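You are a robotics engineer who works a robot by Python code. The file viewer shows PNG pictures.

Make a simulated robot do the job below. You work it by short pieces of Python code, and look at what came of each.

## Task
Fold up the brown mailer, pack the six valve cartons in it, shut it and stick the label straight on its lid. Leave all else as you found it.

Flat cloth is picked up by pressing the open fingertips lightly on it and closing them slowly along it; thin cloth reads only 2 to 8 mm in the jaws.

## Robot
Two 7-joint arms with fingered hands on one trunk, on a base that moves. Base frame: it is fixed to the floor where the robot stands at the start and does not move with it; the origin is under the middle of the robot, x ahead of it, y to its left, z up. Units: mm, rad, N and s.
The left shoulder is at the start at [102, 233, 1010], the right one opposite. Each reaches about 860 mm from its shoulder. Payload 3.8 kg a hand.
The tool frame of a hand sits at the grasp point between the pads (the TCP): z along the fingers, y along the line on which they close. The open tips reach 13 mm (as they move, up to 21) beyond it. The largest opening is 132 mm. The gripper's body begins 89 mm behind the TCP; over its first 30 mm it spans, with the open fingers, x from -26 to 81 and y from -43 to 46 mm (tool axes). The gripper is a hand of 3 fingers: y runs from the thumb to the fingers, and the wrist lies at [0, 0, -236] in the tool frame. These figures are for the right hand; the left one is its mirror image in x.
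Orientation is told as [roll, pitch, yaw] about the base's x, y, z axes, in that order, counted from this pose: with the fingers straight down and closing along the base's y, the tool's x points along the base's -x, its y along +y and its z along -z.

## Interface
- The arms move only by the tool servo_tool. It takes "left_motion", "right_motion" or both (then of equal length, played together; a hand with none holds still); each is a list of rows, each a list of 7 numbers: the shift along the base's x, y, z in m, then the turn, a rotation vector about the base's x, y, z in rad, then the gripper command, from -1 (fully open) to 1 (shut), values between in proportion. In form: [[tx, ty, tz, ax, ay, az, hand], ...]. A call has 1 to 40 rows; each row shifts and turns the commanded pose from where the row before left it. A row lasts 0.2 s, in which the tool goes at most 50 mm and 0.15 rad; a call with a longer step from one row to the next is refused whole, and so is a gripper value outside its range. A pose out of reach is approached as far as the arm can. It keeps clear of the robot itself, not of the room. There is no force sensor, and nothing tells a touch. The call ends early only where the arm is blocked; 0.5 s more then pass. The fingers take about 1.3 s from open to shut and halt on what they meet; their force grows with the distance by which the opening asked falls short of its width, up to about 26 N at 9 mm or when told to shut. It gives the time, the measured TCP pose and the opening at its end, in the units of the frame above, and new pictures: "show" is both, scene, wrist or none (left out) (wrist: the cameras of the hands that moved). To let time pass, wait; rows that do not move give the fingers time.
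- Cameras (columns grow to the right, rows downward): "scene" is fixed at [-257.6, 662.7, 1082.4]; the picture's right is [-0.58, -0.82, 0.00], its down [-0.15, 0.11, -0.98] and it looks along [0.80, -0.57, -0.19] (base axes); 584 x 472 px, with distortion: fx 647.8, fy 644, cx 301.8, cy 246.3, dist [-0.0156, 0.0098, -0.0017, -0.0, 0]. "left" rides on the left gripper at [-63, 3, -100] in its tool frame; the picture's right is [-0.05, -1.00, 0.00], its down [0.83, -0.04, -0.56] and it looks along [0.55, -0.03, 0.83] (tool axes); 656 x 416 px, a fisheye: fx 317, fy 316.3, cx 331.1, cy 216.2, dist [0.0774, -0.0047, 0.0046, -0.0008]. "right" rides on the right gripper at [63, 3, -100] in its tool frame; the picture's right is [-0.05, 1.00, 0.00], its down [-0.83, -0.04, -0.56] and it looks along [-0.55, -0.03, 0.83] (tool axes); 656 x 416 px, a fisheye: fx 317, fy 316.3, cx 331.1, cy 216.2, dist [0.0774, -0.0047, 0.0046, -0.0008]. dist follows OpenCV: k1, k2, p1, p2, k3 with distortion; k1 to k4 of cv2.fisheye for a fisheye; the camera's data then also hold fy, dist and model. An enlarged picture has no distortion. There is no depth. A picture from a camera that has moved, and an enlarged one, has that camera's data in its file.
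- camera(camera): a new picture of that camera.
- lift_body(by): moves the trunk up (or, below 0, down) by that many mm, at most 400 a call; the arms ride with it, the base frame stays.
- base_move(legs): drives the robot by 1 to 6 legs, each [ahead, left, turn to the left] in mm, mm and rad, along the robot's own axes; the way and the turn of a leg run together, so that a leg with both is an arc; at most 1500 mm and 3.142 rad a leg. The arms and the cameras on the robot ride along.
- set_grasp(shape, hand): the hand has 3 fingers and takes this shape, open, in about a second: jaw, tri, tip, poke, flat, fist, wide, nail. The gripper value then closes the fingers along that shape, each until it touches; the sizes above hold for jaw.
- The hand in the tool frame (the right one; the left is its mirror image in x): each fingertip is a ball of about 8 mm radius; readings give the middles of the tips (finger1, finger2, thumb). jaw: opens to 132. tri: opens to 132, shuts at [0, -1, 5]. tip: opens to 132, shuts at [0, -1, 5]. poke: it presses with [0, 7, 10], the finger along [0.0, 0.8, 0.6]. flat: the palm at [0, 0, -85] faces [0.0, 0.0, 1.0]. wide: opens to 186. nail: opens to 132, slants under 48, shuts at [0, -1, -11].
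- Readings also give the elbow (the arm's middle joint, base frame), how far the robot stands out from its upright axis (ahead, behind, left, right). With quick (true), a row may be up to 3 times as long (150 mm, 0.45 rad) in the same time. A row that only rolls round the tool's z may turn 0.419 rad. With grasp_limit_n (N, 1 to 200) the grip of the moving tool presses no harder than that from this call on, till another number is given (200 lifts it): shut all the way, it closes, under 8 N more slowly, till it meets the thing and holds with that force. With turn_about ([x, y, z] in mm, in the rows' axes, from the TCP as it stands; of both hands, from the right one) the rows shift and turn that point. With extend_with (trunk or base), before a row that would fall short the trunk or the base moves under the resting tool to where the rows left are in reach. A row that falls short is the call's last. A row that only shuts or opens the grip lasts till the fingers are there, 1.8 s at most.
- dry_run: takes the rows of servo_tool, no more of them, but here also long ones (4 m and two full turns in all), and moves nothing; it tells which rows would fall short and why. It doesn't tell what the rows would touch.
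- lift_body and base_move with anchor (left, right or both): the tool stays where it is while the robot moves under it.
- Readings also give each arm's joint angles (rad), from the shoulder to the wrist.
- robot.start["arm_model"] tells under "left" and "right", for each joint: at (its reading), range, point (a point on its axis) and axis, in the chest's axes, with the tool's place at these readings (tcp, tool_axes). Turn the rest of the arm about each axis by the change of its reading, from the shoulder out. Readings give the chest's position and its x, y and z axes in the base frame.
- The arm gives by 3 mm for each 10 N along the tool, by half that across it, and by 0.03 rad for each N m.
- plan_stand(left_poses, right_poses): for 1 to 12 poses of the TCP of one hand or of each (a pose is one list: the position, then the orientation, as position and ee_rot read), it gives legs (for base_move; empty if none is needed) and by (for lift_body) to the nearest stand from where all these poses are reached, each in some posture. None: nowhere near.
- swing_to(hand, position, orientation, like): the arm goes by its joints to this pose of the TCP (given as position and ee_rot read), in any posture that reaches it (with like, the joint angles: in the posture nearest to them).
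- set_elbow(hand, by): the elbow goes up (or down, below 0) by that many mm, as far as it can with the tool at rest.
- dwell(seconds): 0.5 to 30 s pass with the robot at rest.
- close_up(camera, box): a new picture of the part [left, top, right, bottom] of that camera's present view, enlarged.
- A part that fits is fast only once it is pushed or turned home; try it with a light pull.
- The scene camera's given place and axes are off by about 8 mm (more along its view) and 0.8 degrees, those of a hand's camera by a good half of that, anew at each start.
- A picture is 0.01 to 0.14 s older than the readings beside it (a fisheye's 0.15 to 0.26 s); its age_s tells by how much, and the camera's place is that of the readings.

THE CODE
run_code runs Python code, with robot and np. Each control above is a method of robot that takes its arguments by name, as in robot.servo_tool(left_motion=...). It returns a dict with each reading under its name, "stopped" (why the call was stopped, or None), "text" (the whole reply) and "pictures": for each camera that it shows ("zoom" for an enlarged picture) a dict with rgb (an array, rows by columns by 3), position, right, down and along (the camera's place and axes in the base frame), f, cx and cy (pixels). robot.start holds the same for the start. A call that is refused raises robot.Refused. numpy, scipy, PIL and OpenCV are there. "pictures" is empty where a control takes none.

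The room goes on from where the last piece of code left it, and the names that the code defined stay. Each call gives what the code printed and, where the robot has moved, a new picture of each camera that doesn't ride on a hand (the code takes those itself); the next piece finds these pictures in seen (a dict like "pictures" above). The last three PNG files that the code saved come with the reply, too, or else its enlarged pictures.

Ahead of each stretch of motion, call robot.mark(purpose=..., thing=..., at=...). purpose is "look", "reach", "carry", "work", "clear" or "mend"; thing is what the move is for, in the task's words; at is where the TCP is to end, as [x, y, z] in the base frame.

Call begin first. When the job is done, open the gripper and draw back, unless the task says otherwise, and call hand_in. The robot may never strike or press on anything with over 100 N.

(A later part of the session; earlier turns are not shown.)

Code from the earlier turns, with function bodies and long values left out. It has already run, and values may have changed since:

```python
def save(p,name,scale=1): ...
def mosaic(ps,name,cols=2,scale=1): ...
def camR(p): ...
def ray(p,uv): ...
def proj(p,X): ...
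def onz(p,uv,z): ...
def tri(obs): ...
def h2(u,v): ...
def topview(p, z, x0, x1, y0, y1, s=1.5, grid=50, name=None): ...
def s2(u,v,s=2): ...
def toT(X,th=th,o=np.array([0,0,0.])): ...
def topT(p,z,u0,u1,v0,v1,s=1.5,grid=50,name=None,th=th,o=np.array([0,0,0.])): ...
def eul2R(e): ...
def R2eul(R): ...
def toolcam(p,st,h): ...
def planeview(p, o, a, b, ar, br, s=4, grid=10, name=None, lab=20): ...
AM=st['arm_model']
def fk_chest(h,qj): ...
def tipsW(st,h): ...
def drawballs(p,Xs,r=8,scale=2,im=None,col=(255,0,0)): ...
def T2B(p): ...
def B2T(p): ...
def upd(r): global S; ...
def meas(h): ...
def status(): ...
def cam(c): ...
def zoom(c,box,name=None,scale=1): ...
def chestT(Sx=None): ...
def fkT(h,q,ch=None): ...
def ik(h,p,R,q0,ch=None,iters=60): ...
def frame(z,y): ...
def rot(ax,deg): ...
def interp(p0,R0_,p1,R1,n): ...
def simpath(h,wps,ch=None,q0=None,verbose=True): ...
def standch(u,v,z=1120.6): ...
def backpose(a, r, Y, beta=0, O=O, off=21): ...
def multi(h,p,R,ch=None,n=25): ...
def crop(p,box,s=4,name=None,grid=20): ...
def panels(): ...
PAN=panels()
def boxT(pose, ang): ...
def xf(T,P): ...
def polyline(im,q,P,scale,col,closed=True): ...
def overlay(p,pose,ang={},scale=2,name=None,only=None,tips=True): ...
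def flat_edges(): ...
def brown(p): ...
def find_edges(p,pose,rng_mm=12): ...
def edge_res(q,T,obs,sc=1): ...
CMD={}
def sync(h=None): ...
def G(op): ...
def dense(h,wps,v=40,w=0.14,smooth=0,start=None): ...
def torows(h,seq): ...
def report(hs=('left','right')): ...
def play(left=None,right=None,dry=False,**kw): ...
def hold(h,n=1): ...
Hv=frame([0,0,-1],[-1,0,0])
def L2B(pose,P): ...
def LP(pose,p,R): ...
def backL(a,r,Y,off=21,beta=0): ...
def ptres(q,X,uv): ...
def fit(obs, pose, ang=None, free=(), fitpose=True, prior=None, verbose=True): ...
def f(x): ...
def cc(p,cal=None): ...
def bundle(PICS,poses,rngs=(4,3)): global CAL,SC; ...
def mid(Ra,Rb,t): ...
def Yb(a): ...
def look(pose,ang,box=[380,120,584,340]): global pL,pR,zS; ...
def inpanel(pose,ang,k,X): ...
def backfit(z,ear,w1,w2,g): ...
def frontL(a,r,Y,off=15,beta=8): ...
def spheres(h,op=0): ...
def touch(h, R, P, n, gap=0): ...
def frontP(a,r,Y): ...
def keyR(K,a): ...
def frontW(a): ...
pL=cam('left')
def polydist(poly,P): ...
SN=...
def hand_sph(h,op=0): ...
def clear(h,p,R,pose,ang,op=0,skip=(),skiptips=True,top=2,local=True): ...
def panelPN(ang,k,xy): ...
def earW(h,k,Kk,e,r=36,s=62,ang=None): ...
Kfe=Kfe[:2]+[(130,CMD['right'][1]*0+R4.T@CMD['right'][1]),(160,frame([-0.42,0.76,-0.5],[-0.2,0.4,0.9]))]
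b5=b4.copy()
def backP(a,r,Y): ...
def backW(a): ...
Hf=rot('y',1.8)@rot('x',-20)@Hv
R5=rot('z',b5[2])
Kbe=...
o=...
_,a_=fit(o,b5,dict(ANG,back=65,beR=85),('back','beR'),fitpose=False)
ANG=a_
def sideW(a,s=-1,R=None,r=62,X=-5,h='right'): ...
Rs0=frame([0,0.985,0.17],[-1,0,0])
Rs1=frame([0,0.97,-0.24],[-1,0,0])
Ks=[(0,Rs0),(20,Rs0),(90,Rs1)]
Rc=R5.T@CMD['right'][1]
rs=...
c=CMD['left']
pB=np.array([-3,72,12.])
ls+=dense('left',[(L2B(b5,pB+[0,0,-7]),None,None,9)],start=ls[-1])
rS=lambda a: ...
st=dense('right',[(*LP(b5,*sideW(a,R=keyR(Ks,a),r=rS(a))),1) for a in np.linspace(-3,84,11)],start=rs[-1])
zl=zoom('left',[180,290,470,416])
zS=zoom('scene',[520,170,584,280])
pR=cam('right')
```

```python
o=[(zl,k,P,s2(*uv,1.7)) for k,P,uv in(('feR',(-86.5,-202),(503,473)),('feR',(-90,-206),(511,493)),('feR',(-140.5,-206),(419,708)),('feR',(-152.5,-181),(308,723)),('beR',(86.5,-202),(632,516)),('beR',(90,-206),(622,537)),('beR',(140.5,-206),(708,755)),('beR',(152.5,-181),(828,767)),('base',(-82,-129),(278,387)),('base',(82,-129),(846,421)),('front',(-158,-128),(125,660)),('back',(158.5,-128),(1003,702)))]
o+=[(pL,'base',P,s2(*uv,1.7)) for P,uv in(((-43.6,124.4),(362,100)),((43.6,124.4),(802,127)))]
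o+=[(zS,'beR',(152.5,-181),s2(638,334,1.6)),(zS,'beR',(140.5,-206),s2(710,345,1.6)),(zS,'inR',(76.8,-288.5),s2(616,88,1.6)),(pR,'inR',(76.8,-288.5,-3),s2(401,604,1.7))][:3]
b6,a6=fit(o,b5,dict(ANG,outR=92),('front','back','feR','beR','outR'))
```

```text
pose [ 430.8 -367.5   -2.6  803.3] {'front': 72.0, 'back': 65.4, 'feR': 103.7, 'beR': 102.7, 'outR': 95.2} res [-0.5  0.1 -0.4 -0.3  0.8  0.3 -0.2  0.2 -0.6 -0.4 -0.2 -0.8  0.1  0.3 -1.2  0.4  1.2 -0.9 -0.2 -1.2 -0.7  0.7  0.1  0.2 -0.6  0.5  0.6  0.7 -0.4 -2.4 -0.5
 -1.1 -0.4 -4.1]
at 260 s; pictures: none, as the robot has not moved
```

```python
M=np.diag([1.,-1,1])
def mir(R): return frame(M@R[:,2],M@R[:,1])
ANG={'front':72,'back':65.4,'feR':90,'beR':90,'outR':53};R6=rot('z',b6[2]);ch=chestT()
def H2R(el,up=True):
    z=[0,-np.cos(np.radians(el)),-np.sin(np.radians(el))];return frame(z,[1,0,0] if up else [-1,0,0])
for el in(20,30,40):
  for up in(True,False):
    o=multi('left',*LP(b6,[0,108,32],H2R(el,up)),ch,14)
    print(el,up,[(round(float(m),2),q.round(2).tolist(),e.round().tolist()) for m,q,e in o[:2]])
KfeL=[(e,mir(R)) for e,R in Kfe];KbeL=[(e,mir(R)) for e,R in Kbe]
wps=[LP(b6,[0,150,120],mir(frame([0,0.6,-0.8],[-0.7,0.5,0.4])))]+[LP(b6,*earW('left','feL',KfeL,e,r=30)) for e in(-10,60,130,155,60)]
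q=simpath('left',wps,ch)
wps=[LP(b6,[0,150,120],Hf)]+[LP(b6,*earW('left','beL',KbeL,e,r=30)) for e in(-10,60,130,155,60)]
q=simpath('left',wps,ch)
```

```text
20 True [(0.64, [0.46, 0.83, -0.16, 1.87, 1.96, -1.25, 0.31], [169.0, 73.0, 888.0]), (0.53, [1.67, 1.38, -2.04, 1.9, 0.3, 0.73, 2.25], [307.0, 103.0, 1140.0])]
20 False [(0.64, [0.45, 0.78, -0.11, 1.87, -1.22, 1.31, 0.33], [167.0, 62.0, 877.0]), (0.64, [0.57, 1.12, -0.49, 1.88, -0.87, 0.97, 0.11], [196.0, 120.0, 962.0])]
30 True [(0.54, [0.58, 1.1, -0.4, 1.97, 1.99, -1.04, 0.39], [200.0, 117.0, 959.0]), (0.53, [0.83, 1.34, -0.82, 1.98, 2.3, -0.77, 0.18], [232.0, 137.0, 1038.0])]
30 False [(0.55, [0.49, 0.74, -0.07, 1.96, -1.42, 1.41, 0.51], [178.0, 54.0, 873.0]), (0.55, [0.5, 0.84, -0.14, 1.96, -1.36, 1.31, 0.49], [182.0, 73.0, 892.0])]
40 True [(0.46, [0.68, 1.15, -0.45, 2.05, 1.82, -1.06, 0.61], [220.0, 119.0, 978.0]), (0.46, [0.68, 1.15, -0.46, 2.05, 1.82, -1.06, 0.61], [220.0, 120.0, 980.0])]
40 False [(0.47, [0.6, 0.99, -0.28, 2.05, -1.43, 1.24, 0.65], [208.0, 97.0, 934.0]), (0.46, [0.75, 1.23, -0.57, 2.05, -1.25, 0.96, 0.57], [228.0, 127.0, 1005.0])]
[ 438. -218.  923.] q [ 1.46  1.62 -1.16  2.17 -1.01  0.92  1.4 ] err 0 elb [ 243.  138. 1168.] wr [ 444.  -76. 1112.]
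[ 317. -173.  823.] q [ 0.59  1.84 -1.29  2.32  0.58  0.52 -0.08] err 0 elb [ 148.  165. 1166.] wr [244.  31. 917.]
[ 391. -192.  847.] q [ 0.92  1.75 -1.26  2.19  0.01  0.5   0.82] err 0 elb [ 179.  162. 1151.] wr [348.  16. 952.]
[ 399. -263.  850.] q [ 1.25  1.46 -1.37  2.01 -0.43  0.75  1.4 ] err 0 elb [ 263.  132. 1105.] wr [442. -57. 957.]
[ 383. -284.  845.] q [ 1.35  1.31 -1.39  1.91 -0.58  0.97  1.42] err 0 elb [ 304.  104. 1088.] wr [ 481. -102.  961.]
[ 391. -192.  847.] q [ 0.81  1.75 -1.14  2.19 -0.03  0.5   0.86] err 0 elb [ 175.  163. 1147.] wr [348.  16. 952.]
[ 438. -218.  923.] q [ 1.67  1.48 -1.23  2.19 -1.25  1.18  1.  ] err 0 elb [ 287.  113. 1174.] wr [ 448. -137. 1145.]
[ 563. -185.  820.] q [ 1.21  0.96 -0.95  0.91 -0.64  1.57 -1.69] err 0 elb [ 340.   42. 1002.] wr [624.  25. 910.]
[ 491. -197.  853.] q [ 0.99  1.29 -0.86  1.58 -0.62  1.17 -1.6 ] err 0 elb [ 263.  121. 1041.] wr [529.  10. 959.]
[ 478. -268.  857.] q [ 1.03  1.41 -0.99  2.07 -0.99  0.53 -1.23] err 0 elb [ 250.  136. 1075.] wr [444. -75. 988.]
[ 491. -290.  850.] q [ 1.2   1.4  -1.21  2.15 -1.42  0.32 -0.82] err 0 elb [ 271.  126. 1089.] wr [ 428. -106.  986.]
[ 491. -197.  853.] q [ 1.    1.29 -0.87  1.58 -0.61  1.17 -1.61] err 0 elb [ 264.  122. 1043.] wr [529.  10. 959.]
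at 260 s; pictures: none, as the robot has not moved
```

```python
KbeL=[(0,frame([-0.2,-0.9,-0.4],[-0.1,-0.4,0.9])),(70,frame([-0.1,-0.88,-0.46],[0,-0.4,0.9])),(157,frame([0.35,-0.78,-0.52],[0.2,-0.4,0.9]))]
for e in(-10,0,30,60,90,115,135,157):
    p,R=earW('left','beL',KbeL,e,r=32);print(e,p.round(),clear('left',p,R,b6,dict(ANG,beL=max(e,0)),skiptips=('beL',),top=3))
Hr=rot('y',1.4)@rot('x',14)@Hv;pRH=np.array([-2,-28,12.])
s_,n_=hand_sph('right',90);print((s_[:3,:3]@Hr.T+pRH).round(1),clear('right',pRH,Hr,b6,ANG,op=90,skiptips=('base',),top=4))
rs=dense('right',[(*LP(b6,*sideW(a,R=Rs1,r=52)),1) for a in (80,65,48)])
rs+=dense('right',[(*LP(b6,[-4,-262,75],mid(Rs1,Hr,.15)),1),(*LP(b6,[-3,-262,175],mid(Rs1,Hr,.55)),G(30)),(*LP(b6,[-2,-120,175],mid(Rs1,Hr,.9)),G(80)),(*LP(b6,pRH+[0,-8,95],Hr),G(88)),(*LP(b6,pRH+[0,0,22],Hr),G(90))],start=rs[-1],v=38,smooth=1)
rs+=dense('right',[(L2B(b6,pRH+[0,0,-7]),None,None,10)],start=rs[-1])
print([clear('right',p,R,b6,ANG,op=66*(1-g),skiptips=False,top=1,local=False)[0] for p,R,g in rs[2:]])
c=CMD['left'];Rc=R6.T@c[1];Re=KbeL[0][1]
ls=hold('left',3)+dense('left',[(c[0]+[0,12,34],None,G(70),17),(*LP(b6,[0,190,70],mid(Rc,Re,.3)),G(20)),(*LP(b6,[55,250,65],mid(Rc,Re,.7)),1),(*LP(b6,[135,240,42],Re),1),(*LP(b6,*earW('left','beL',KbeL,-13,r=32)),1,22)],v=32,smooth=1)
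print([clear('left',p,R,b6,ANG,op=66*(1-g),skiptips=False,top=1,local=False)[0] for p,R,g in ls[2:]])
print(len(ls),len(rs))
stL=dense('left',[(*LP(b6,*earW('left','beL',KbeL,e,r=32)),1) for e in np.linspace(0,158,15)],start=ls[-1])
play(left=ls+stL,right=rs,dry=True)
```

```text
-10 [124. 189.  17.] [(-10, 'table', 'pipT'), (-1, 'beL', 'dip1+'), (24, 'outL', 'tip1')]
0 [114. 193.  21.] [(-9, 'beL', 'dip1'), (-7, 'table', 'pipT'), (20, 'outL', 'tip1')]
30 [ 82. 194.  36.] [(-2, 'beL', 'dip1'), (10, 'table', 'pipT'), (11, 'inL', 'pipT')]
60 [ 54. 174.  49.] [(4, 'beL', 'dip1'), (22, 'inL', 'pipT'), (25, 'table', 'pipT')]
90 [ 39. 141.  56.] [(8, 'beL', 'dip1'), (29, 'outL', 'pipT'), (31, 'topL', 'pipT')]
115 [ 39. 116.  55.] [(10, 'beL', 'dip2'), (30, 'outL', 'pipT'), (33, 'table', 'pipT')]
135 [46. 97. 52.] [(12, 'beL', 'dip2'), (28, 'outL', 'pipT'), (31, 'table', 'pipT')]
157 [59. 80. 46.] [(12, 'beL', 'dip2'), (22, 'back', 'tip2'), (23, 'base', 'pipT')]
[[-55.5 -38.6   6. ]
 [-55.4 -15.3  11.8]
 [ 52.3 -27.2   7.3]] [(2, 'table', 'tipT'), (14, 'feR', 'cam'), (19, 'base', 'dip1'), (21, 'front', 'tip1')]
[(4, 'outR', 'tip2'), (15, 'inR', 'tip2'), (26, 'inR', 'tip2'), (30, 'inR', 'tip2'), (22, 'inR', 'tip2'), (17, 'inR', 'tip2'), (30, 'inR', 'tipT'), (38, 'inR', 'tip1'), (32, 'inR', 'tip1'), (41, 'inR', 'tip1'), (67, 'inR', 'tip1'), (71, 'beR', 'tipT'), (60, 'feR', 'tip1'), (60, 'feR', 'tip1'), (50, 'front', 'tip1'), (39, 'front', 'tip1'), (21, 'base', 'tip1'), (11, 'base', 'tip1'), (2, 'base', 'tip1'), (-8, 'base', 'tip1')]
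[(-8, 'base', 'tip1'), (3, 'base', 'tip1'), (14, 'base', 'tip1'), (24, 'base', 'tip1'), (31, 'base', 'tipT'), (37, 'outL', 'tipT'), (44, 'outL', 'tipT'), (50, 'outL', 'tipT'), (51, 'inL', 'tipT'), (50, 'inL', 'tipT'), (49, 'inL', 'tipT'), (49, 'inL', 'tipT'), (46, 'beL', 'tip2'), (33, 'beL', 'tip2'), (22, 'beL', 'tip2'), (23, 'table', 'pipT'), (13, 'table', 'pipT'), (5, 'table', 'pipT'), (-3, 'table', 'pipT'), (-10, 'table', 'pipT')]
22 22
37 rows; dry: every row is in reach
left fingertips at the last pose, as now bent (base frame): [[496.0, -325.0, 892.0], [518.0, -316.0, 891.0], [484.0, -269.0, 801.0]]
right fingertips at the last pose, as now bent (base frame): [[427.0, -406.0, 800.0], [428.0, -383.0, 807.0], [428.0, -395.0, 806.0]]
at 262 s; pictures: scene
```

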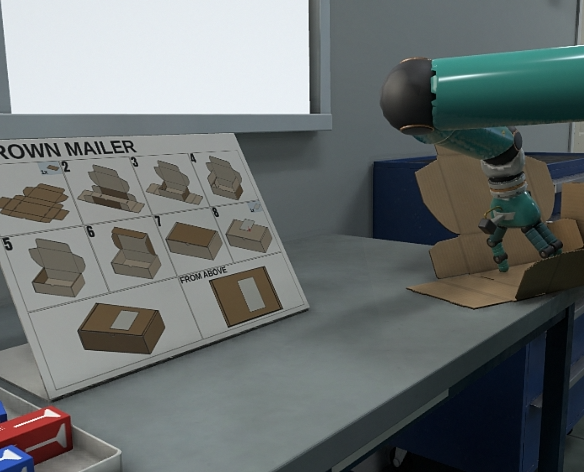

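```python
print(ANG); print(b6); print(R6)
print(KbeL); print(KfeL)
report()
```

```text
{'front': 72, 'back': 65.4, 'feR': 90, 'beR': 90, 'outR': 53}
[ 430.796 -367.533   -2.616  803.3  ]
[[ 0.999  0.046  0.   ]
 [-0.046  0.999  0.   ]
 [ 0.     0.     1.   ]]
[(0, array([[ 0.975, -0.097, -0.199],
       [-0.221, -0.386, -0.896],
       [ 0.01 ,  0.917, -0.398]])), (70, array([[ 0.995, -0.006, -0.1  ],
       [-0.092, -0.463, -0.882],
       [-0.041,  0.887, -0.461]])), (157, array([[ 0.908,  0.23 ,  0.35 ],
       [ 0.418, -0.466, -0.779],
       [-0.016,  0.854, -0.52 ]]))]
[(0, array([[ 0.933, -0.082,  0.349],
       [ 0.278, -0.452, -0.848],
       [ 0.227,  0.888, -0.399]])), (70, array([[ 0.98 ,  0.012,  0.2  ],
       [ 0.183, -0.457, -0.87 ],
       [ 0.081,  0.889, -0.45 ]])), (130, array([[ 0.99 , -0.008, -0.143],
       [-0.131, -0.458, -0.879],
       [-0.058,  0.889, -0.454]])), (160, array([[ 0.88 , -0.225, -0.419],
       [-0.476, -0.446, -0.758],
       [-0.016,  0.866, -0.499]]))]
left [ 431.2 -294.8  820. ] meas-cmd [ 0.7  0.7 11.7] rot [ 0.5  0.2 -0.3] open 89.0 q [ 1.58  1.16 -1.38  2.15 -1.6   1.04  1.25] elb [ 356.   59. 1106.]
right [ 418.1 -510.6  855.2] meas-cmd [ 0.2 -1.7 -1.6] rot [-0.  -0.2  0.2] open 0.0 q [ 0.34  0.88 -0.17  2.   -1.09  1.04  0.28] elb [ 141. -871.  898.]
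t 259.9 stopped: None
at 262 s; pictures: none, as the robot has not moved
```

```python
ang=dict(ANG); ang['outR']=95
look(b6,ang)
p=cam('scene'); save(p,'sc.png',2)
```

```text
at 266 s; pictures: a.png, b.png, sc.png
```

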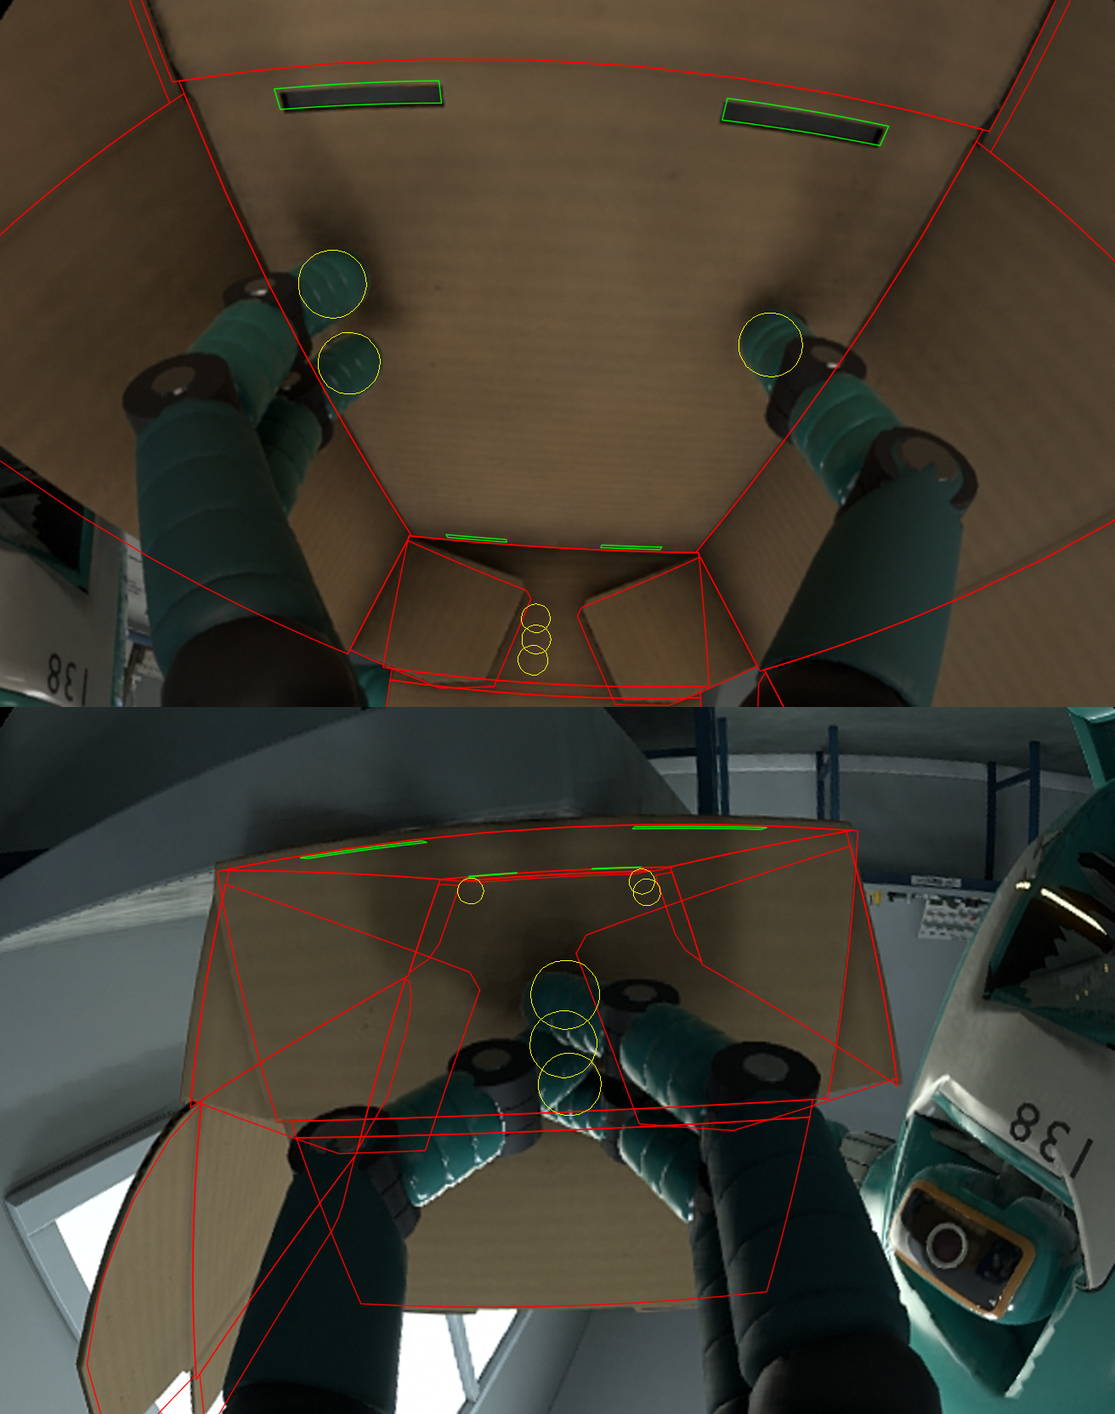

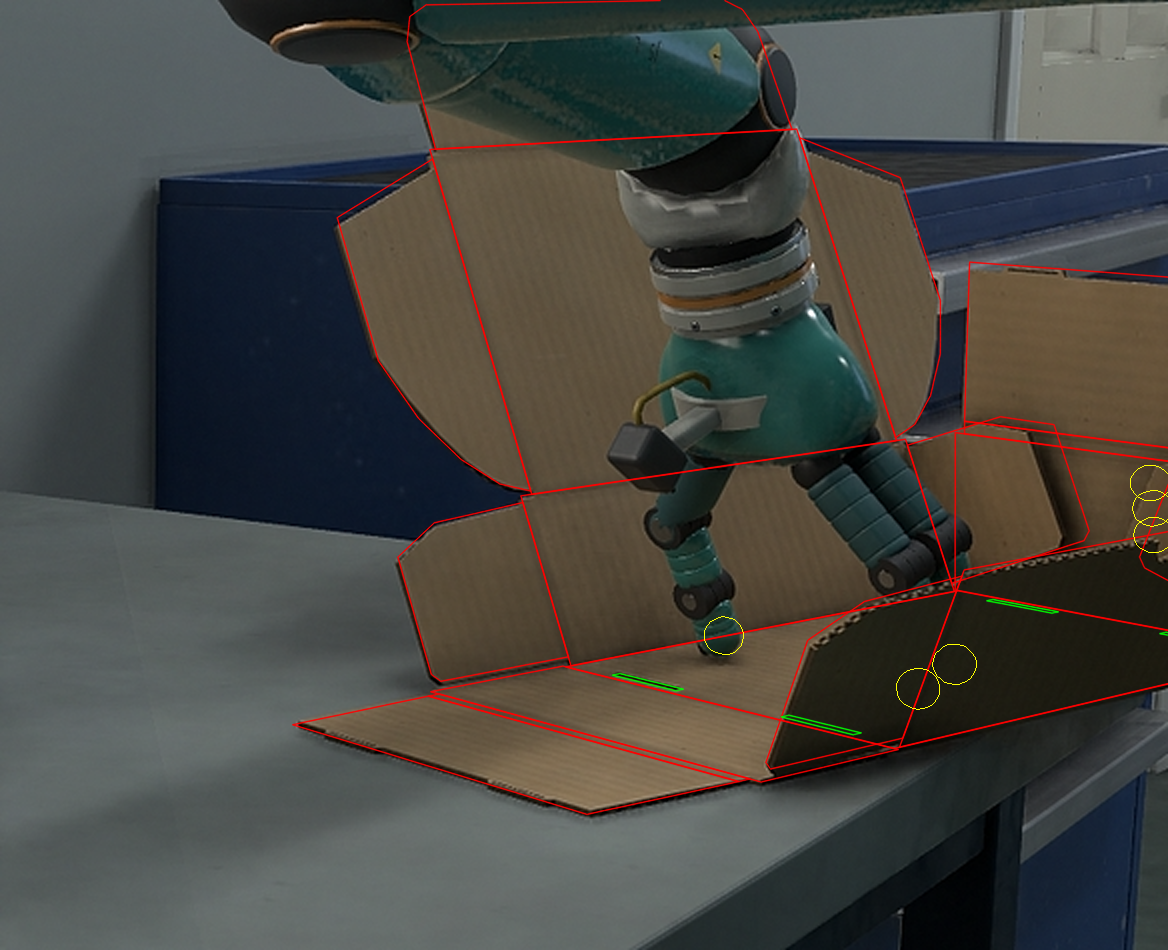

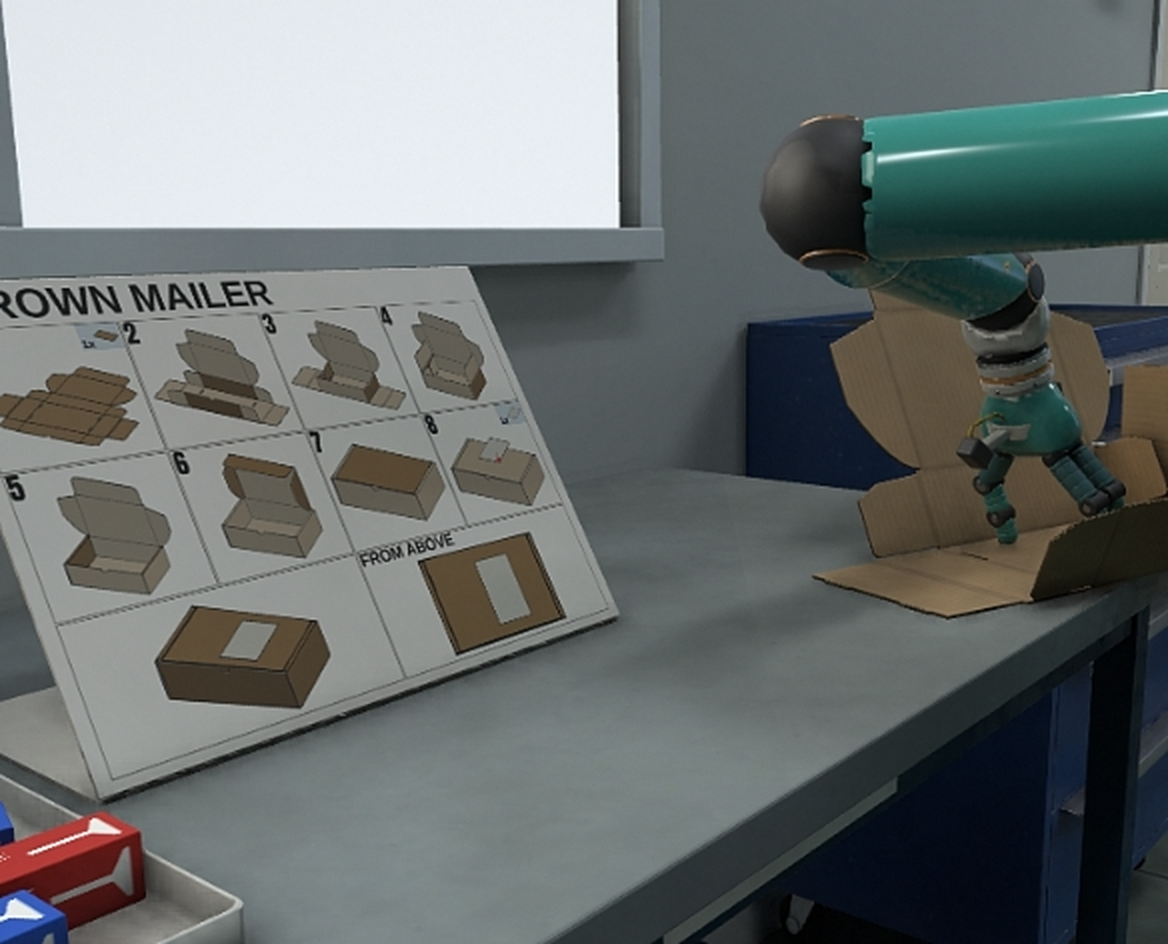

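```python
print(SN); print(spheres('left').round(0))
print('Hr',Hr.round(2),'Hf',Hf.round(2),'pRH',pRH)
print(np.array(AM['left']['range']).round(2))
for k in ['feL','beL','outL','inL','lid','tuck','wL','front']: print(k,np.array(PAN[k][3]).round(1).tolist())
```

```text
['tip1', 'tip2', 'tipT', 'dip1', 'dip2', 'dipT', 'pip1', 'pip2', 'pipT', 'mcp1', 'mcp2', 'mcpT', 'palmF', 'palmT', 'flange', 'wr1', 'wr2', 'cam']
[[ -12.    2.    4.    7.]
 [  12.    2.    4.    7.]
 [  -0.   -1.    2.    8.]
 [ -12.   18.  -16.    8.]
 [  12.   18.  -16.    8.]
 [  -0.  -17.  -17.    9.]
 [ -12.   32.  -44.    9.]
 [  12.   32.  -44.    9.]
 [  -0.  -40.  -41.   10.]
 [ -12.   25.  -86.   10.]
 [  12.   25.  -86.   10.]
 [  -0.  -30.  -86.   12.]
 [  -0.   18. -108.   28.]
 [  -0.  -15. -108.   28.]
 [  -0.    0. -155.   33.]
 [  -0.    0. -200.   38.]
 [  -0.    0. -236.   42.]
 [ -63.    3. -108.   20.]]
Hr [[-0.01 -1.   -0.02]
 [-0.97  0.    0.24]
 [-0.24  0.02 -0.97]] Hf [[ 0.01 -1.   -0.03]
 [-0.94  0.   -0.34]
 [ 0.34  0.03 -0.94]] pRH [ -2. -28.  12.]
[[-1.15  2.97]
 [-0.4   2.57]
 [-2.57  2.57]
 [ 0.03  2.51]
 [-2.86  2.86]
 [-2.01  2.01]
 [-3.    3.  ]]
feL [[-86.5, 128.0], [-86.5, 202.0], [-90.0, 206.0], [-140.5, 206.0], [-152.5, 181.0], [-155.5, 128.0]]
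beL [[86.5, 128.0], [86.5, 202.0], [90.0, 206.0], [140.5, 206.0], [152.5, 181.0], [155.5, 128.0]]
outL [[-84.3, 131.0], [-84.3, 207.5], [84.3, 207.5], [84.3, 131.0]]
inL [[-79.3, 213.5], [-76.8, 288.5], [76.8, 288.5], [79.3, 213.5]]
lid [[158.5, -121.5], [318.5, -121.5], [318.5, 121.5], [158.5, 121.5]]
tuck [[318.5, -118.0], [370.0, -116.0], [382.0, -110.0], [387.5, -98.0], [387.5, 98.0], [382.0, 110.0], [370.0, 116.0], [318.5, 118.0]]
wL [[160.0, 121.5], [165.0, 138.0], [178.0, 156.0], [198.0, 173.0], [225.0, 186.0], [290.0, 186.0], [314.0, 121.5]]
front [[-82.5, 128.0], [-158.0, 128.0], [-158.0, -128.0], [-82.5, -128.0]]
at 266 s; pictures: none, as the robot has not moved
```

```python
def Rael(az,el,roll=0,side=1):
    # hand pointing to -Y*side, az>0 turns it to point toward +X, el down; roll 0: fingers up
    a,e=np.radians(az),np.radians(el)
    z=np.array([np.sin(a)*np.cos(e),-side*np.cos(a)*np.cos(e),-np.sin(e)])
    return rot(z,roll)@frame(z,[0,0,1])
import itertools,time
t0=time.time()
for e,r in ((-12,48),(0,48),(30,46),(60,42),(90,38),(120,34),(157,32)):
    res=[]
    for az,el,ro in itertools.product(range(-50,41,10),(25,32,40,48),(-30,-15,0,15,30)):
        R=Rael(az,el,ro);a=dict(ANG);a['beL']=e
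        P,n=panelPN(a,'beL',(82.5+r,190));p,_=touch('left',R,P,n,0)
        c=clear('left',p,R,b6,a,skiptips=('beL',),top=2)
        res.append((c[0][0],az,el,ro,c))
    res.sort(key=lambda x:-x[0]);print('e',e)
    for x in res[:6]: print('  ',x)
print(time.time()-t0)
```

```text
e -12
   (5, -50, 25, -30, [(5, 'beL', 'dip1'), (9, 'table', 'pipT')])
   (4, -40, 25, -30, [(4, 'beL', 'dip1'), (9, 'table', 'pipT')])
   (3, -50, 25, -15, [(3, 'beL', 'dip1'), (6, 'table', 'pipT')])
   (3, -50, 32, -30, [(3, 'beL', 'dip1'), (16, 'table', 'pipT')])
   (3, -30, 25, -30, [(3, 'beL', 'dip1'), (9, 'table', 'pipT')])
   (2, -40, 32, -30, [(2, 'beL', 'dip1'), (16, 'table', 'pipT')])
e 0
   (6, -50, 25, -30, [(6, 'beL', 'dip1'), (15, 'table', 'pipT')])
   (6, -40, 25, -30, [(6, 'beL', 'dip1'), (14, 'table', 'pipT')])
   (5, -30, 25, -30, [(5, 'beL', 'dip1'), (14, 'table', 'pipT')])
   (4, -50, 25, -15, [(4, 'beL', 'dip1'), (11, 'table', 'pipT')])
   (4, -50, 32, -30, [(4, 'beL', 'dip1'), (21, 'table', 'pipT')])
   (4, -20, 25, -30, [(4, 'beL', 'dip1'), (14, 'table', 'pipT')])
e 30
   (7, -30, 25, -30, [(7, 'beL', 'dip1'), (27, 'table', 'pipT')])
   (7, -20, 25, -30, [(7, 'beL', 'dip1'), (25, 'inL', 'pipT')])
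   (6, -50, 25, -30, [(6, 'beL', 'dip1'), (14, 'wL', 'pip2')])
   (6, -40, 25, -30, [(6, 'beL', 'dip1'), (21, 'wL', 'pip2')])
   (6, -10, 25, -30, [(6, 'beL', 'dip1'), (24, 'inL', 'pipT')])
   (5, -50, 25, -15, [(5, 'beL', 'dip1'), (15, 'wL', 'pip2')])
e 60
   (8, -50, 25, 30, [(8, 'beL', 'dip2'), (29, 'wL', 'palmF')])
   (8, -10, 25, -30, [(8, 'beL', 'dip1'), (33, 'inL', 'pipT')])
   (8, 0, 25, -30, [(8, 'beL', 'dip1'), (33, 'inL', 'pipT')])
   (8, 10, 25, -30, [(8, 'beL', 'dip1'), (33, 'inL', 'pipT')])
   (8, 20, 25, -30, [(8, 'beL', 'dip1'), (33, 'inL', 'pipT')])
   (7, -40, 25, 30, [(7, 'beL', 'dip2'), (36, 'table', 'pipT')])
e 90
   (12, -40, 25, 30, [(12, 'beL', 'dip2'), (22, 'wL', 'palmT')])
   (12, -30, 25, 30, [(12, 'beL', 'dip2'), (37, 'outL', 'pipT')])
   (12, 30, 25, -30, [(12, 'beL', 'dip1'), (36, 'outL', 'pipT')])
   (12, 40, 25, -30, [(12, 'beL', 'dip1'), (36, 'outL', 'pipT')])
   (11, -20, 25, 30, [(11, 'beL', 'dip2'), (36, 'outL', 'pipT')])
   (11, -10, 25, 30, [(11, 'beL', 'dip2'), (36, 'outL', 'pipT')])
e 120
   (16, -10, 25, 30, [(16, 'beL', 'dip2'), (32, 'back', 'dipT+')])
   (16, 0, 25, 30, [(16, 'beL', 'dip2'), (32, 'outL', 'pipT')])
   (15, 10, 25, 30, [(15, 'beL', 'dip2'), (32, 'outL', 'pipT')])
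   (15, 40, 25, -30, [(15, 'beL', 'dip1'), (32, 'base', 'pipT')])
   (14, -20, 25, 30, [(14, 'beL', 'dipT'), (25, 'back', 'pipT')])
   (14, -20, 32, 30, [(14, 'beL', 'dip2'), (28, 'back', 'pipT')])
e 157
   (17, 30, 25, 15, [(17, 'base', 'pipT'), (17, 'beL', 'dip2')])
   (17, 40, 25, 15, [(17, 'base', 'pipT'), (17, 'beL', 'dip2')])
   (17, 40, 32, 30, [(17, 'beL', 'dip2'), (23, 'back', 'tip2')])
   (16, 30, 32, 30, [(16, 'beL', 'dipT'), (23, 'back', 'tip2')])
   (16, 40, 25, 30, [(16, 'beL', 'dipT'), (20, 'base', 'pipT')])
   (15, 20, 25, 15, [(15, 'beL', 'dipT'), (18, 'base', 'pipT')])
8.241116285324097
at 266 s; pictures: none, as the robot has not moved
```

```python
def B2L(pose,P):
    T=boxT(pose,{})['base'];return (np.asarray(P,float)-T[:3,3])@T[:3,:3]
for i,(p,R,g) in enumerate(rs): print(i,B2L(b6,p).round(),R[:,2].round(2),round(g,2))
KbeL=[(0,Rael(-25,30,-25)),(80,Rael(-8,28,-12)),(155,Rael(20,30,8))]
def rbe(e): return np.interp(e,[0,60,120,155],[48,42,34,32])
def chk(h,seq,pose,angf,every=1,**kw):
    for i,(p,R,g) in enumerate(seq):
        if i%every==0 or i==len(seq)-1:
            a=angf(i) if callable(angf) else angf
            print(i,B2L(pose,p).round(),clear(h,p,R,pose,a,op=(1-g)*66,local=False,**kw))
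p0,R0=earW('left','beL',KbeL,-14,r=48)
print(p0)
Rm=Rael(-10,45,-15)
print('cur',B2L(b6,CMD['left'][0]))
wl=[(*LP(b6,(-3,80,45),R6.T@CMD['left'][1]),None,25),
    (*LP(b6,(5,170,85),mid(R6.T@CMD['left'][1],Rm,0.45)),0.4),
    (*LP(b6,(60,255,75),Rm),1.0),
    (*LP(b6,p0+[8,50,8],R0),1.0),
    (*LP(b6,p0,R0),1.0,25)]
ls=dense('left',wl,smooth=1)
chk('left',ls,b6,ANG,skiptips=('base',))
q=simpath('left',wl+[LP(b6,*earW('left','beL',KbeL,e,r=rbe(e))) for e in (40,80,120,155)])
```

```text
0 [  -4. -157.   50.] [ 0.04  0.97 -0.24] 1.0
1 [  -4. -171.   41.] [ 0.04  0.97 -0.24] 1.0
2 [  -4. -183.   27.] [ 0.04  0.97 -0.24] 1.0
3 [  -4. -209.   43.] [ 0.04  0.96 -0.29] 1.0
4 [  -4. -236.   59.] [ 0.04  0.94 -0.34] 1.0
5 [  -4. -255.   77.] [ 0.04  0.92 -0.39] 1.0
6 [  -4. -262.  100.] [ 0.03  0.87 -0.49] 0.89
7 [  -3. -262.  125.] [ 0.03  0.81 -0.58] 0.77
8 [  -3. -262.  150.] [ 0.02  0.74 -0.67] 0.66
9 [  -3. -253.  169.] [ 0.02  0.67 -0.74] 0.55
10 [  -3. -227.  175.] [ 0.01  0.6  -0.8 ] 0.36
11 [  -3. -191.  175.] [ 0.01  0.52 -0.86] 0.17
12 [  -2. -156.  175.] [ 0.    0.43 -0.9 ] -0.02
13 [  -2. -122.  169.] [-0.01  0.35 -0.94] -0.21
14 [ -2. -92. 152.] [-0.01  0.31 -0.95] -0.25
15 [ -2. -64. 130.] [-0.01  0.28 -0.96] -0.29
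16 [ -2. -42. 104.] [-0.01  0.24 -0.97] -0.33
17 [ -2. -32.  70.] [-0.01  0.24 -0.97] -0.35
18 [ -2. -28.  34.] [-0.01  0.24 -0.97] -0.36
19 [ -2. -28.  24.] [-0.01  0.24 -0.97] -0.36
20 [ -2. -28.  15.] [-0.01  0.24 -0.97] -0.36
21 [ -2. -28.   5.] [-0.01  0.24 -0.97] -0.36
[135.172 186.421  30.029]
cur [-3.605 71.973  5.   ]
0 [-3. 76. 25.] [(14, 'table', 'tip1'), (23, 'front', 'tip1')]
1 [-3. 83. 42.] [(29, 'front', 'tip1'), (31, 'table', 'tip1')]
2 [-2. 95. 52.] [(37, 'front', 'tip1'), (38, 'table', 'tipT')]
3 [ -0. 110.  58.] [(41, 'outL', 'tipT'), (42, 'table', 'tipT')]
4 [  1. 125.  65.] [(43, 'outL', 'tipT'), (46, 'table', 'tipT')]
5 [  2. 140.  72.] [(49, 'outL', 'tipT'), (52, 'table', 'tipT')]
6 [  4. 155.  78.] [(55, 'outL', 'tipT'), (58, 'table', 'tipT')]
7 [  7. 169.  83.] [(59, 'outL', 'tipT'), (62, 'beL', 'dipT+')]
8 [ 13. 182.  84.] [(60, 'outL', 'tipT'), (61, 'topL', 'tipT')]
9 [ 21. 194.  82.] [(59, 'inL', 'tipT'), (59, 'outL', 'tipT')]
10 [ 29. 206.  81.] [(58, 'inL', 'tipT'), (58, 'topL', 'tipT')]
11 [ 36. 219.  79.] [(58, 'inL', 'tipT'), (60, 'topL', 'tipT')]
12 [ 44. 231.  78.] [(55, 'beL', 'tip2'), (58, 'inL', 'tipT')]
13 [ 52. 243.  76.] [(49, 'beL', 'tip2'), (59, 'inL', 'tipT')]
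14 [ 65. 250.  72.] [(45, 'beL', 'tip2'), (62, 'inL', 'tip2')]
15 [ 88. 249.  63.] [(31, 'beL', 'tip2'), (52, 'inL', 'dipT+')]
16 [115. 243.  50.] [(26, 'beL', 'tip1'), (36, 'table', 'pipT')]
17 [136. 234.  40.] [(22, 'table', 'pipT'), (23, 'beL', 'tip1')]
18 [141. 220.  35.] [(17, 'table', 'pipT'), (18, 'beL', 'tip1')]
19 [138. 203.  33.] [(14, 'beL', 'tip1+'), (14, 'table', 'pipT')]
20 [135. 186.  30.] [(12, 'beL', 'tip1+'), (12, 'table', 'pipT')]
[ 431. -287.  848.] q [ 1.61  1.22 -1.33  2.19 -1.52  1.07  1.24] err 0 elb [ 345.   70. 1126.] wr [ 443. -207. 1070.]
[ 444. -198.  888.] q [ 1.53  1.49 -1.26  2.01 -1.03  1.14  1.38] err 0 elb [ 280.  121. 1152.] wr [ 488.  -85. 1091.]
[ 502. -116.  878.] q [ 1.42  1.51 -1.31  1.58 -0.65  1.22  1.71] err 0 elb [ 267.  129. 1139.] wr [ 539.   48. 1045.]
[ 585. -138.  841.] q [ 1.53  0.75 -1.38  0.26 -0.57  1.96  1.37] err 0 elb [ 404.  -42. 1040.] wr [679.  43. 960.]
[ 574. -187.  833.] q [ 1.5   0.89 -1.38  0.72 -0.52  1.68  1.53] err 0 elb [ 387.    1. 1050.] wr [669.  -6. 951.]
[ 517. -181.  855.] q [ 1.38  1.25 -1.32  1.34 -0.45  1.33  1.58] err 0 elb [ 318.   92. 1084.] wr [584.  13. 971.]
[ 483. -217.  864.] q [ 1.29  1.39 -1.27  1.68 -0.42  1.02  1.57] err 0 elb [ 282.  120. 1097.] wr [522. -12. 975.]
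[ 477. -257.  860.] q [ 1.25  1.46 -1.28  1.97 -0.51  0.58  1.62] err 0 elb [ 264.  131. 1106.] wr [462. -54. 979.]
[ 492. -288.  850.] q [ 1.34  1.43 -1.44  2.1  -0.67  0.19  1.73] err 0 elb [ 278.  123. 1108.] wr [431. -93. 968.]
at 266 s; pictures: none, as the robot has not moved
```

```python
KbeL=[(0,Rael(-18,30,-25)),(80,Rael(-5,28,-12)),(155,Rael(20,30,8))]
p0,R0=earW('left','beL',KbeL,-14,r=48)
Rc=R6.T@CMD['left'][1]
wl=[(*LP(b6,(-3,80,45),Rc),None,25),
    (*LP(b6,(25,175,85),mid(Rc,R0,0.42)),0.4),
    (*LP(b6,(95,240,62),mid(Rc,R0,0.85)),1.0),
    (*LP(b6,p0+[4,36,6],R0),1.0),
    (*LP(b6,p0,R0),1.0,25)]
ls=hold('left',3)+dense('left',wl,smooth=1)
chk('left',ls,b6,ANG,skiptips=('base',),every=2)
r=play(left=ls,right=rs,dry=True)
```

```text
0 [-4. 72.  5.] [(-6, 'table', 'tip1'), (10, 'base', 'dip1')]
2 [-4. 72.  5.] [(-6, 'table', 'tip1'), (10, 'base', 'dip1')]
4 [-2. 83. 42.] [(30, 'front', 'tip1'), (31, 'table', 'tip1')]
6 [  6. 112.  58.] [(39, 'back', 'dipT'), (39, 'beL', 'dipT')]
8 [ 16. 143.  72.] [(37, 'beL', 'pipT'), (45, 'wL', 'pipT')]
10 [ 27. 174.  82.] [(40, 'beL', 'dipT+'), (56, 'outL', 'tipT')]
12 [ 48. 197.  77.] [(34, 'beL', 'dipT'), (52, 'outL', 'tipT')]
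14 [ 72. 218.  70.] [(28, 'beL', 'tipT'), (48, 'inL', 'tipT')]
16 [ 98. 235.  60.] [(14, 'beL', 'tip2'), (44, 'table', 'pipT')]
18 [133. 220.  39.] [(11, 'beL', 'tip1'), (20, 'table', 'pipT')]
20 [135. 187.  30.] [(12, 'beL', 'dip1'), (12, 'table', 'pipT')]
22 rows; dry: every row is in reach
left fingertips at the last pose, as now bent (base frame): [[574.0, -221.0, 877.0], [596.0, -224.0, 868.0], [560.0, -160.0, 789.0]]
right fingertips at the last pose, as now bent (base frame): [[427.0, -406.0, 800.0], [428.0, -383.0, 807.0], [428.0, -395.0, 806.0]]
at 268 s; pictures: scene
```

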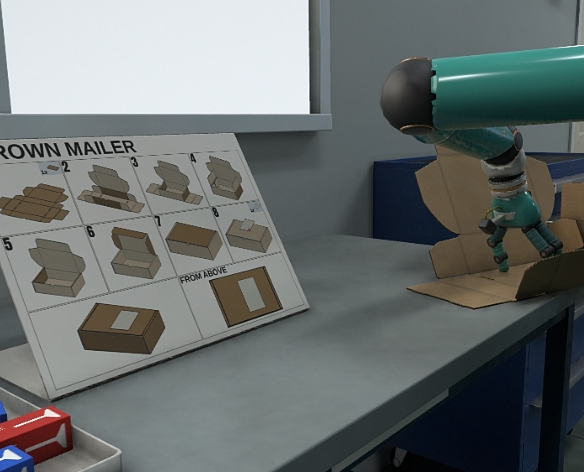

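```python
wl[2]=(*LP(b6,(95,247,62),mid(Rc,R0,0.85)),1.0)
ls=hold('left',3)+dense('left',wl,smooth=1)
rs2=rs[:-1]+[(L2B(b6,(-2,-28,8)),rs[-1][1],rs[-1][2])]
robot.mark(purpose='reach',thing='brown mailer: back-left ear',at=ls[-1][0].round().tolist())
r=play(left=ls,right=rs2)
look(b6,ANG)
```

```text
left [ 574.  -186.8  834.8] meas-cmd [0.3 0.5 1.4] rot [ -35.6  -79.5 -150.7] open 0.3 q [ 1.45  1.   -1.35  0.91 -0.48  1.52  1.62] elb [ 368.   34. 1059.]
right [ 430.8 -395.2  818.1] meas-cmd [3.3 0.2 6.8] rot [  76.8    2.3 -155.8] open 89.6 q [ 1.38  0.73 -1.04  2.04 -1.87  1.5   1.56] elb [ 391. -745. 1005.]
t 273.5 stopped: None
at 273 s; pictures: scene, a.png, b.png
```

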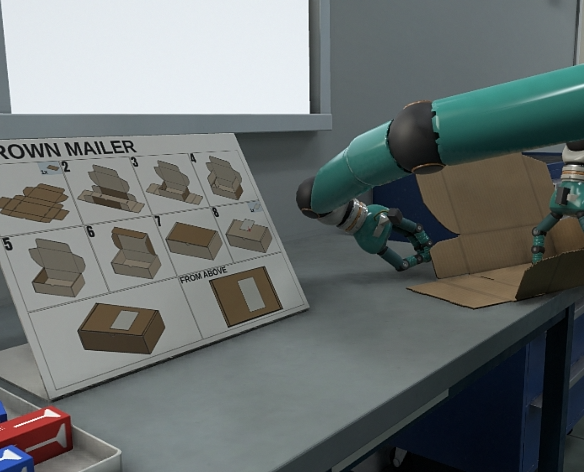

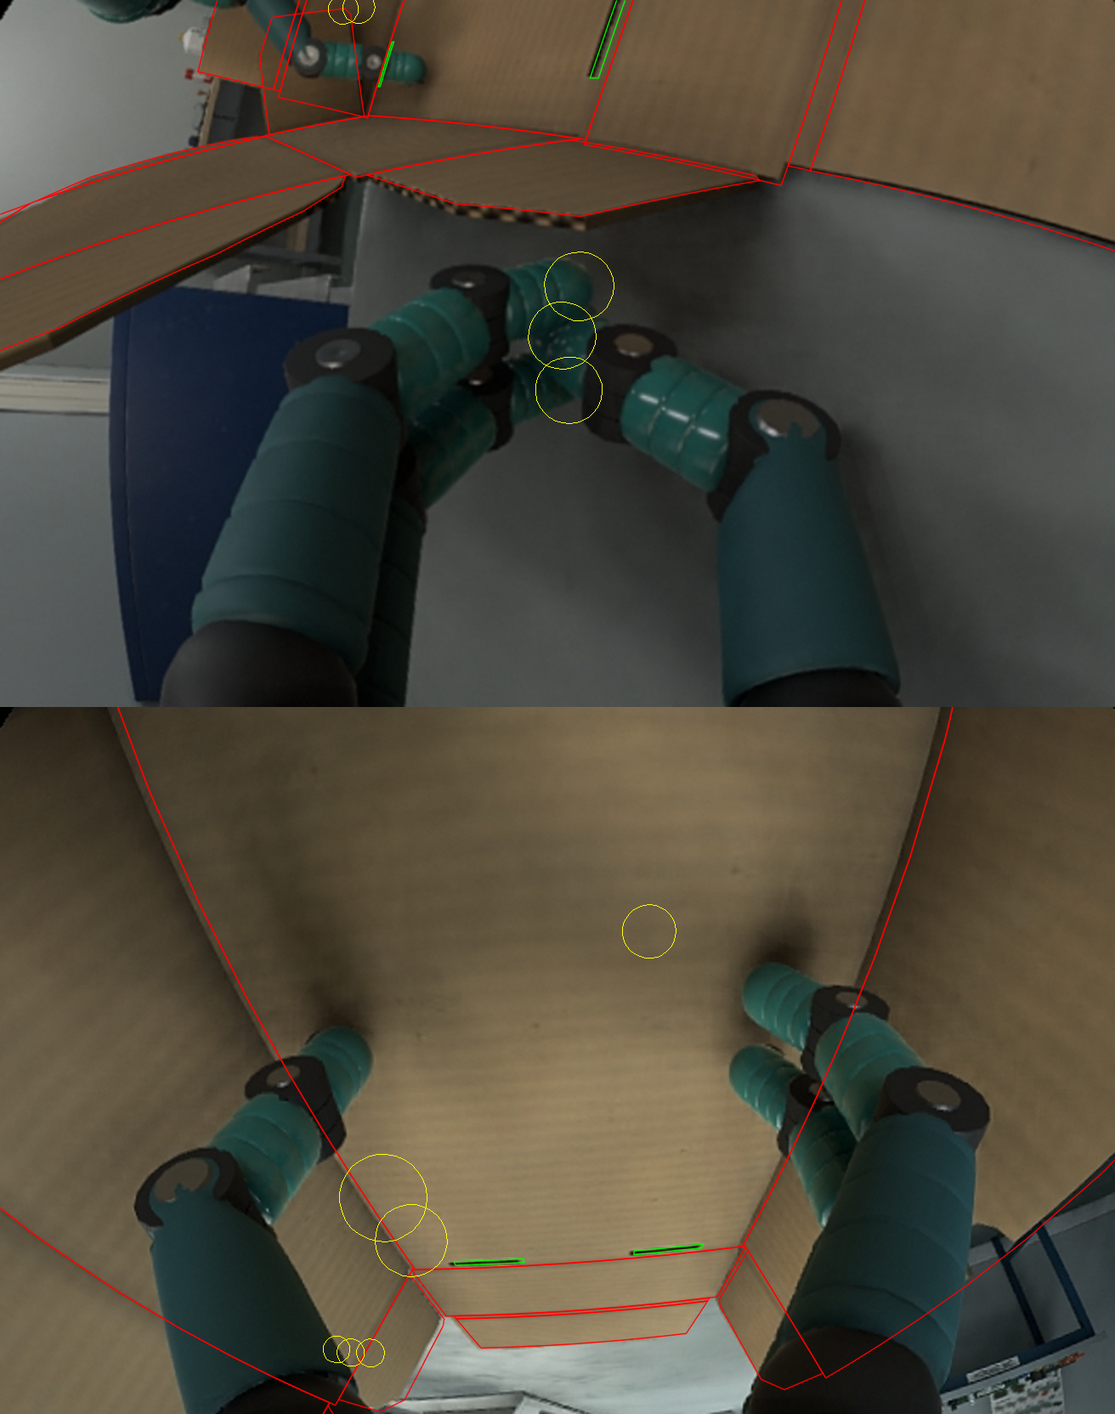

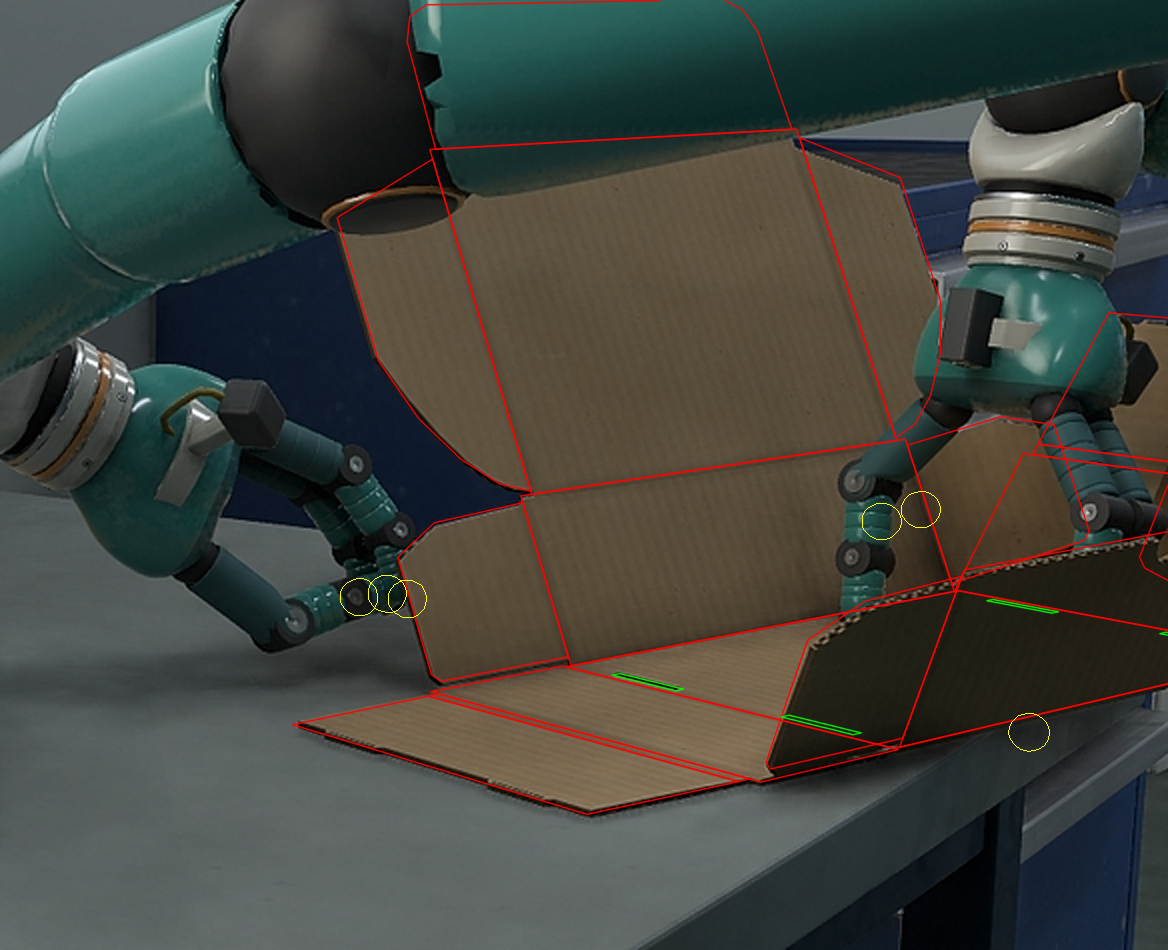

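```python
import types
used=set()
for n,f in list(globals().items()):
    if isinstance(f,types.FunctionType) and f.__globals__ is globals():
        def names(c):
            s=set(c.co_names)
            for k in c.co_consts:
                if isinstance(k,types.CodeType): s|=names(k)
            return s
        used|={x for x in names(f.__code__) if x in globals() and not isinstance(globals()[x],(types.FunctionType,types.ModuleType))}
print(sorted(used))
```

```text
['AM', 'ANG', 'CAL', 'CMD', 'Cr', 'FE', 'K', 'M', 'PAN', 'PTS', 'R0', 'RT', 'RTab', 'Rot', 'S', 'SC', 'SLOTS', 'SN', 'T', 'ZT', 'b2', 'c_', 'full', 'obs2', 'pL', 'pR', 'rng', 'robot', 'x', 'zS']
at 273 s; pictures: none, as the robot has not moved
```

```python
R0=np.diag([-1.,1,-1])
report()
def earseq(h,k,Kk,es,rf,s=62,pose=None,ang=None,v=22):
    return [(*LP(pose,*earW(h,k,Kk,e,r=rf(e),s=s,ang=ang)),1.0,v) for e in es]
es=[5,25,45,65,85,105,125,140,155]
wl=earseq('left','beL',KbeL,es,rbe,pose=b6)
for e,w in zip(es,wl):
    a=dict(ANG);a['beL']=e
    print(e,B2L(b6,w[0]).round(),clear('left',w[0],w[1],b6,a,skiptips=('beL',),local=False))
ls=dense('left',wl);print(len(ls))
r=play(left=ls,dry=True)
```

```text
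left [ 574.  -186.8  834.8] meas-cmd [0.3 0.5 1.4] rot [ 0.  -0.  -0.1] open 0.3 q [ 1.45  1.   -1.35  0.91 -0.48  1.52  1.62] elb [ 368.   34. 1059.]
right [ 430.8 -395.2  818.1] meas-cmd [3.3 0.2 6.8] rot [0.1 0.4 0.3] open 89.6 q [ 1.38  0.73 -1.04  2.04 -1.87  1.5   1.56] elb [ 391. -745. 1005.]
t 273.5 stopped: None
5 [117. 195.  38.] [(1, 'beL', 'dip1'), (19, 'table', 'pipT')]
25 [ 94. 196.  46.] [(2, 'beL', 'dip1'), (26, 'inL', 'pipT')]
45 [ 72. 188.  53.] [(3, 'beL', 'dip1'), (30, 'inL', 'pipT')]
65 [ 54. 171.  59.] [(5, 'beL', 'dip1'), (34, 'inL', 'pipT')]
85 [ 43. 148.  61.] [(7, 'beL', 'dip1'), (36, 'outL', 'pipT')]
105 [ 40. 126.  60.] [(9, 'beL', 'dip2'), (35, 'outL', 'pipT')]
125 [ 43. 107.  56.] [(11, 'beL', 'dip2'), (31, 'outL', 'pipT')]
140 [48. 94. 52.] [(13, 'beL', 'dip2'), (28, 'outL', 'pipT')]
155 [57. 82. 47.] [(14, 'beL', 'dip2'), (23, 'base', 'pipT')]
13
13 rows; dry: every row is in reach
left fingertips at the last pose, as now bent (base frame): [[482.0, -295.0, 849.0], [505.0, -289.0, 850.0], [493.0, -289.0, 848.0]]
at 273 s; pictures: scene
```

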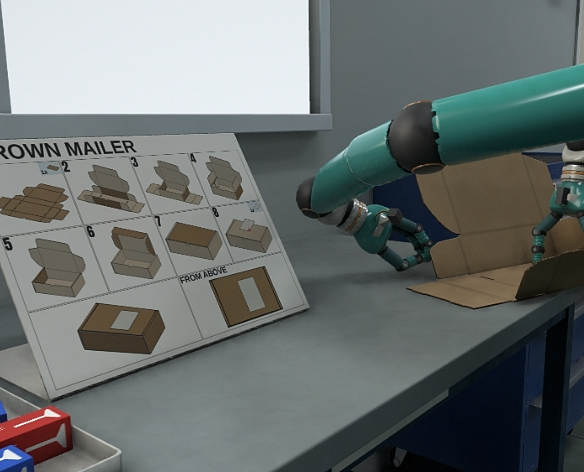

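```python
robot.mark(purpose='work',thing='brown mailer: fold back-left ear in',at=ls[-1][0].round().tolist())
r=play(left=ls)
a=dict(ANG);a['beL']=155
look(b6,a)
```

```text
left [ 492.9 -289.6  851.2] meas-cmd [ 1.  -1.3  0.9] rot [ 0.  -0.2  0.1] open 0.3 q [ 1.35  1.42 -1.44  2.11 -0.67  0.18  1.72] elb [ 279.  122. 1108.]
t 277.3 stopped: None
at 277 s; pictures: scene, a.png, b.png
```

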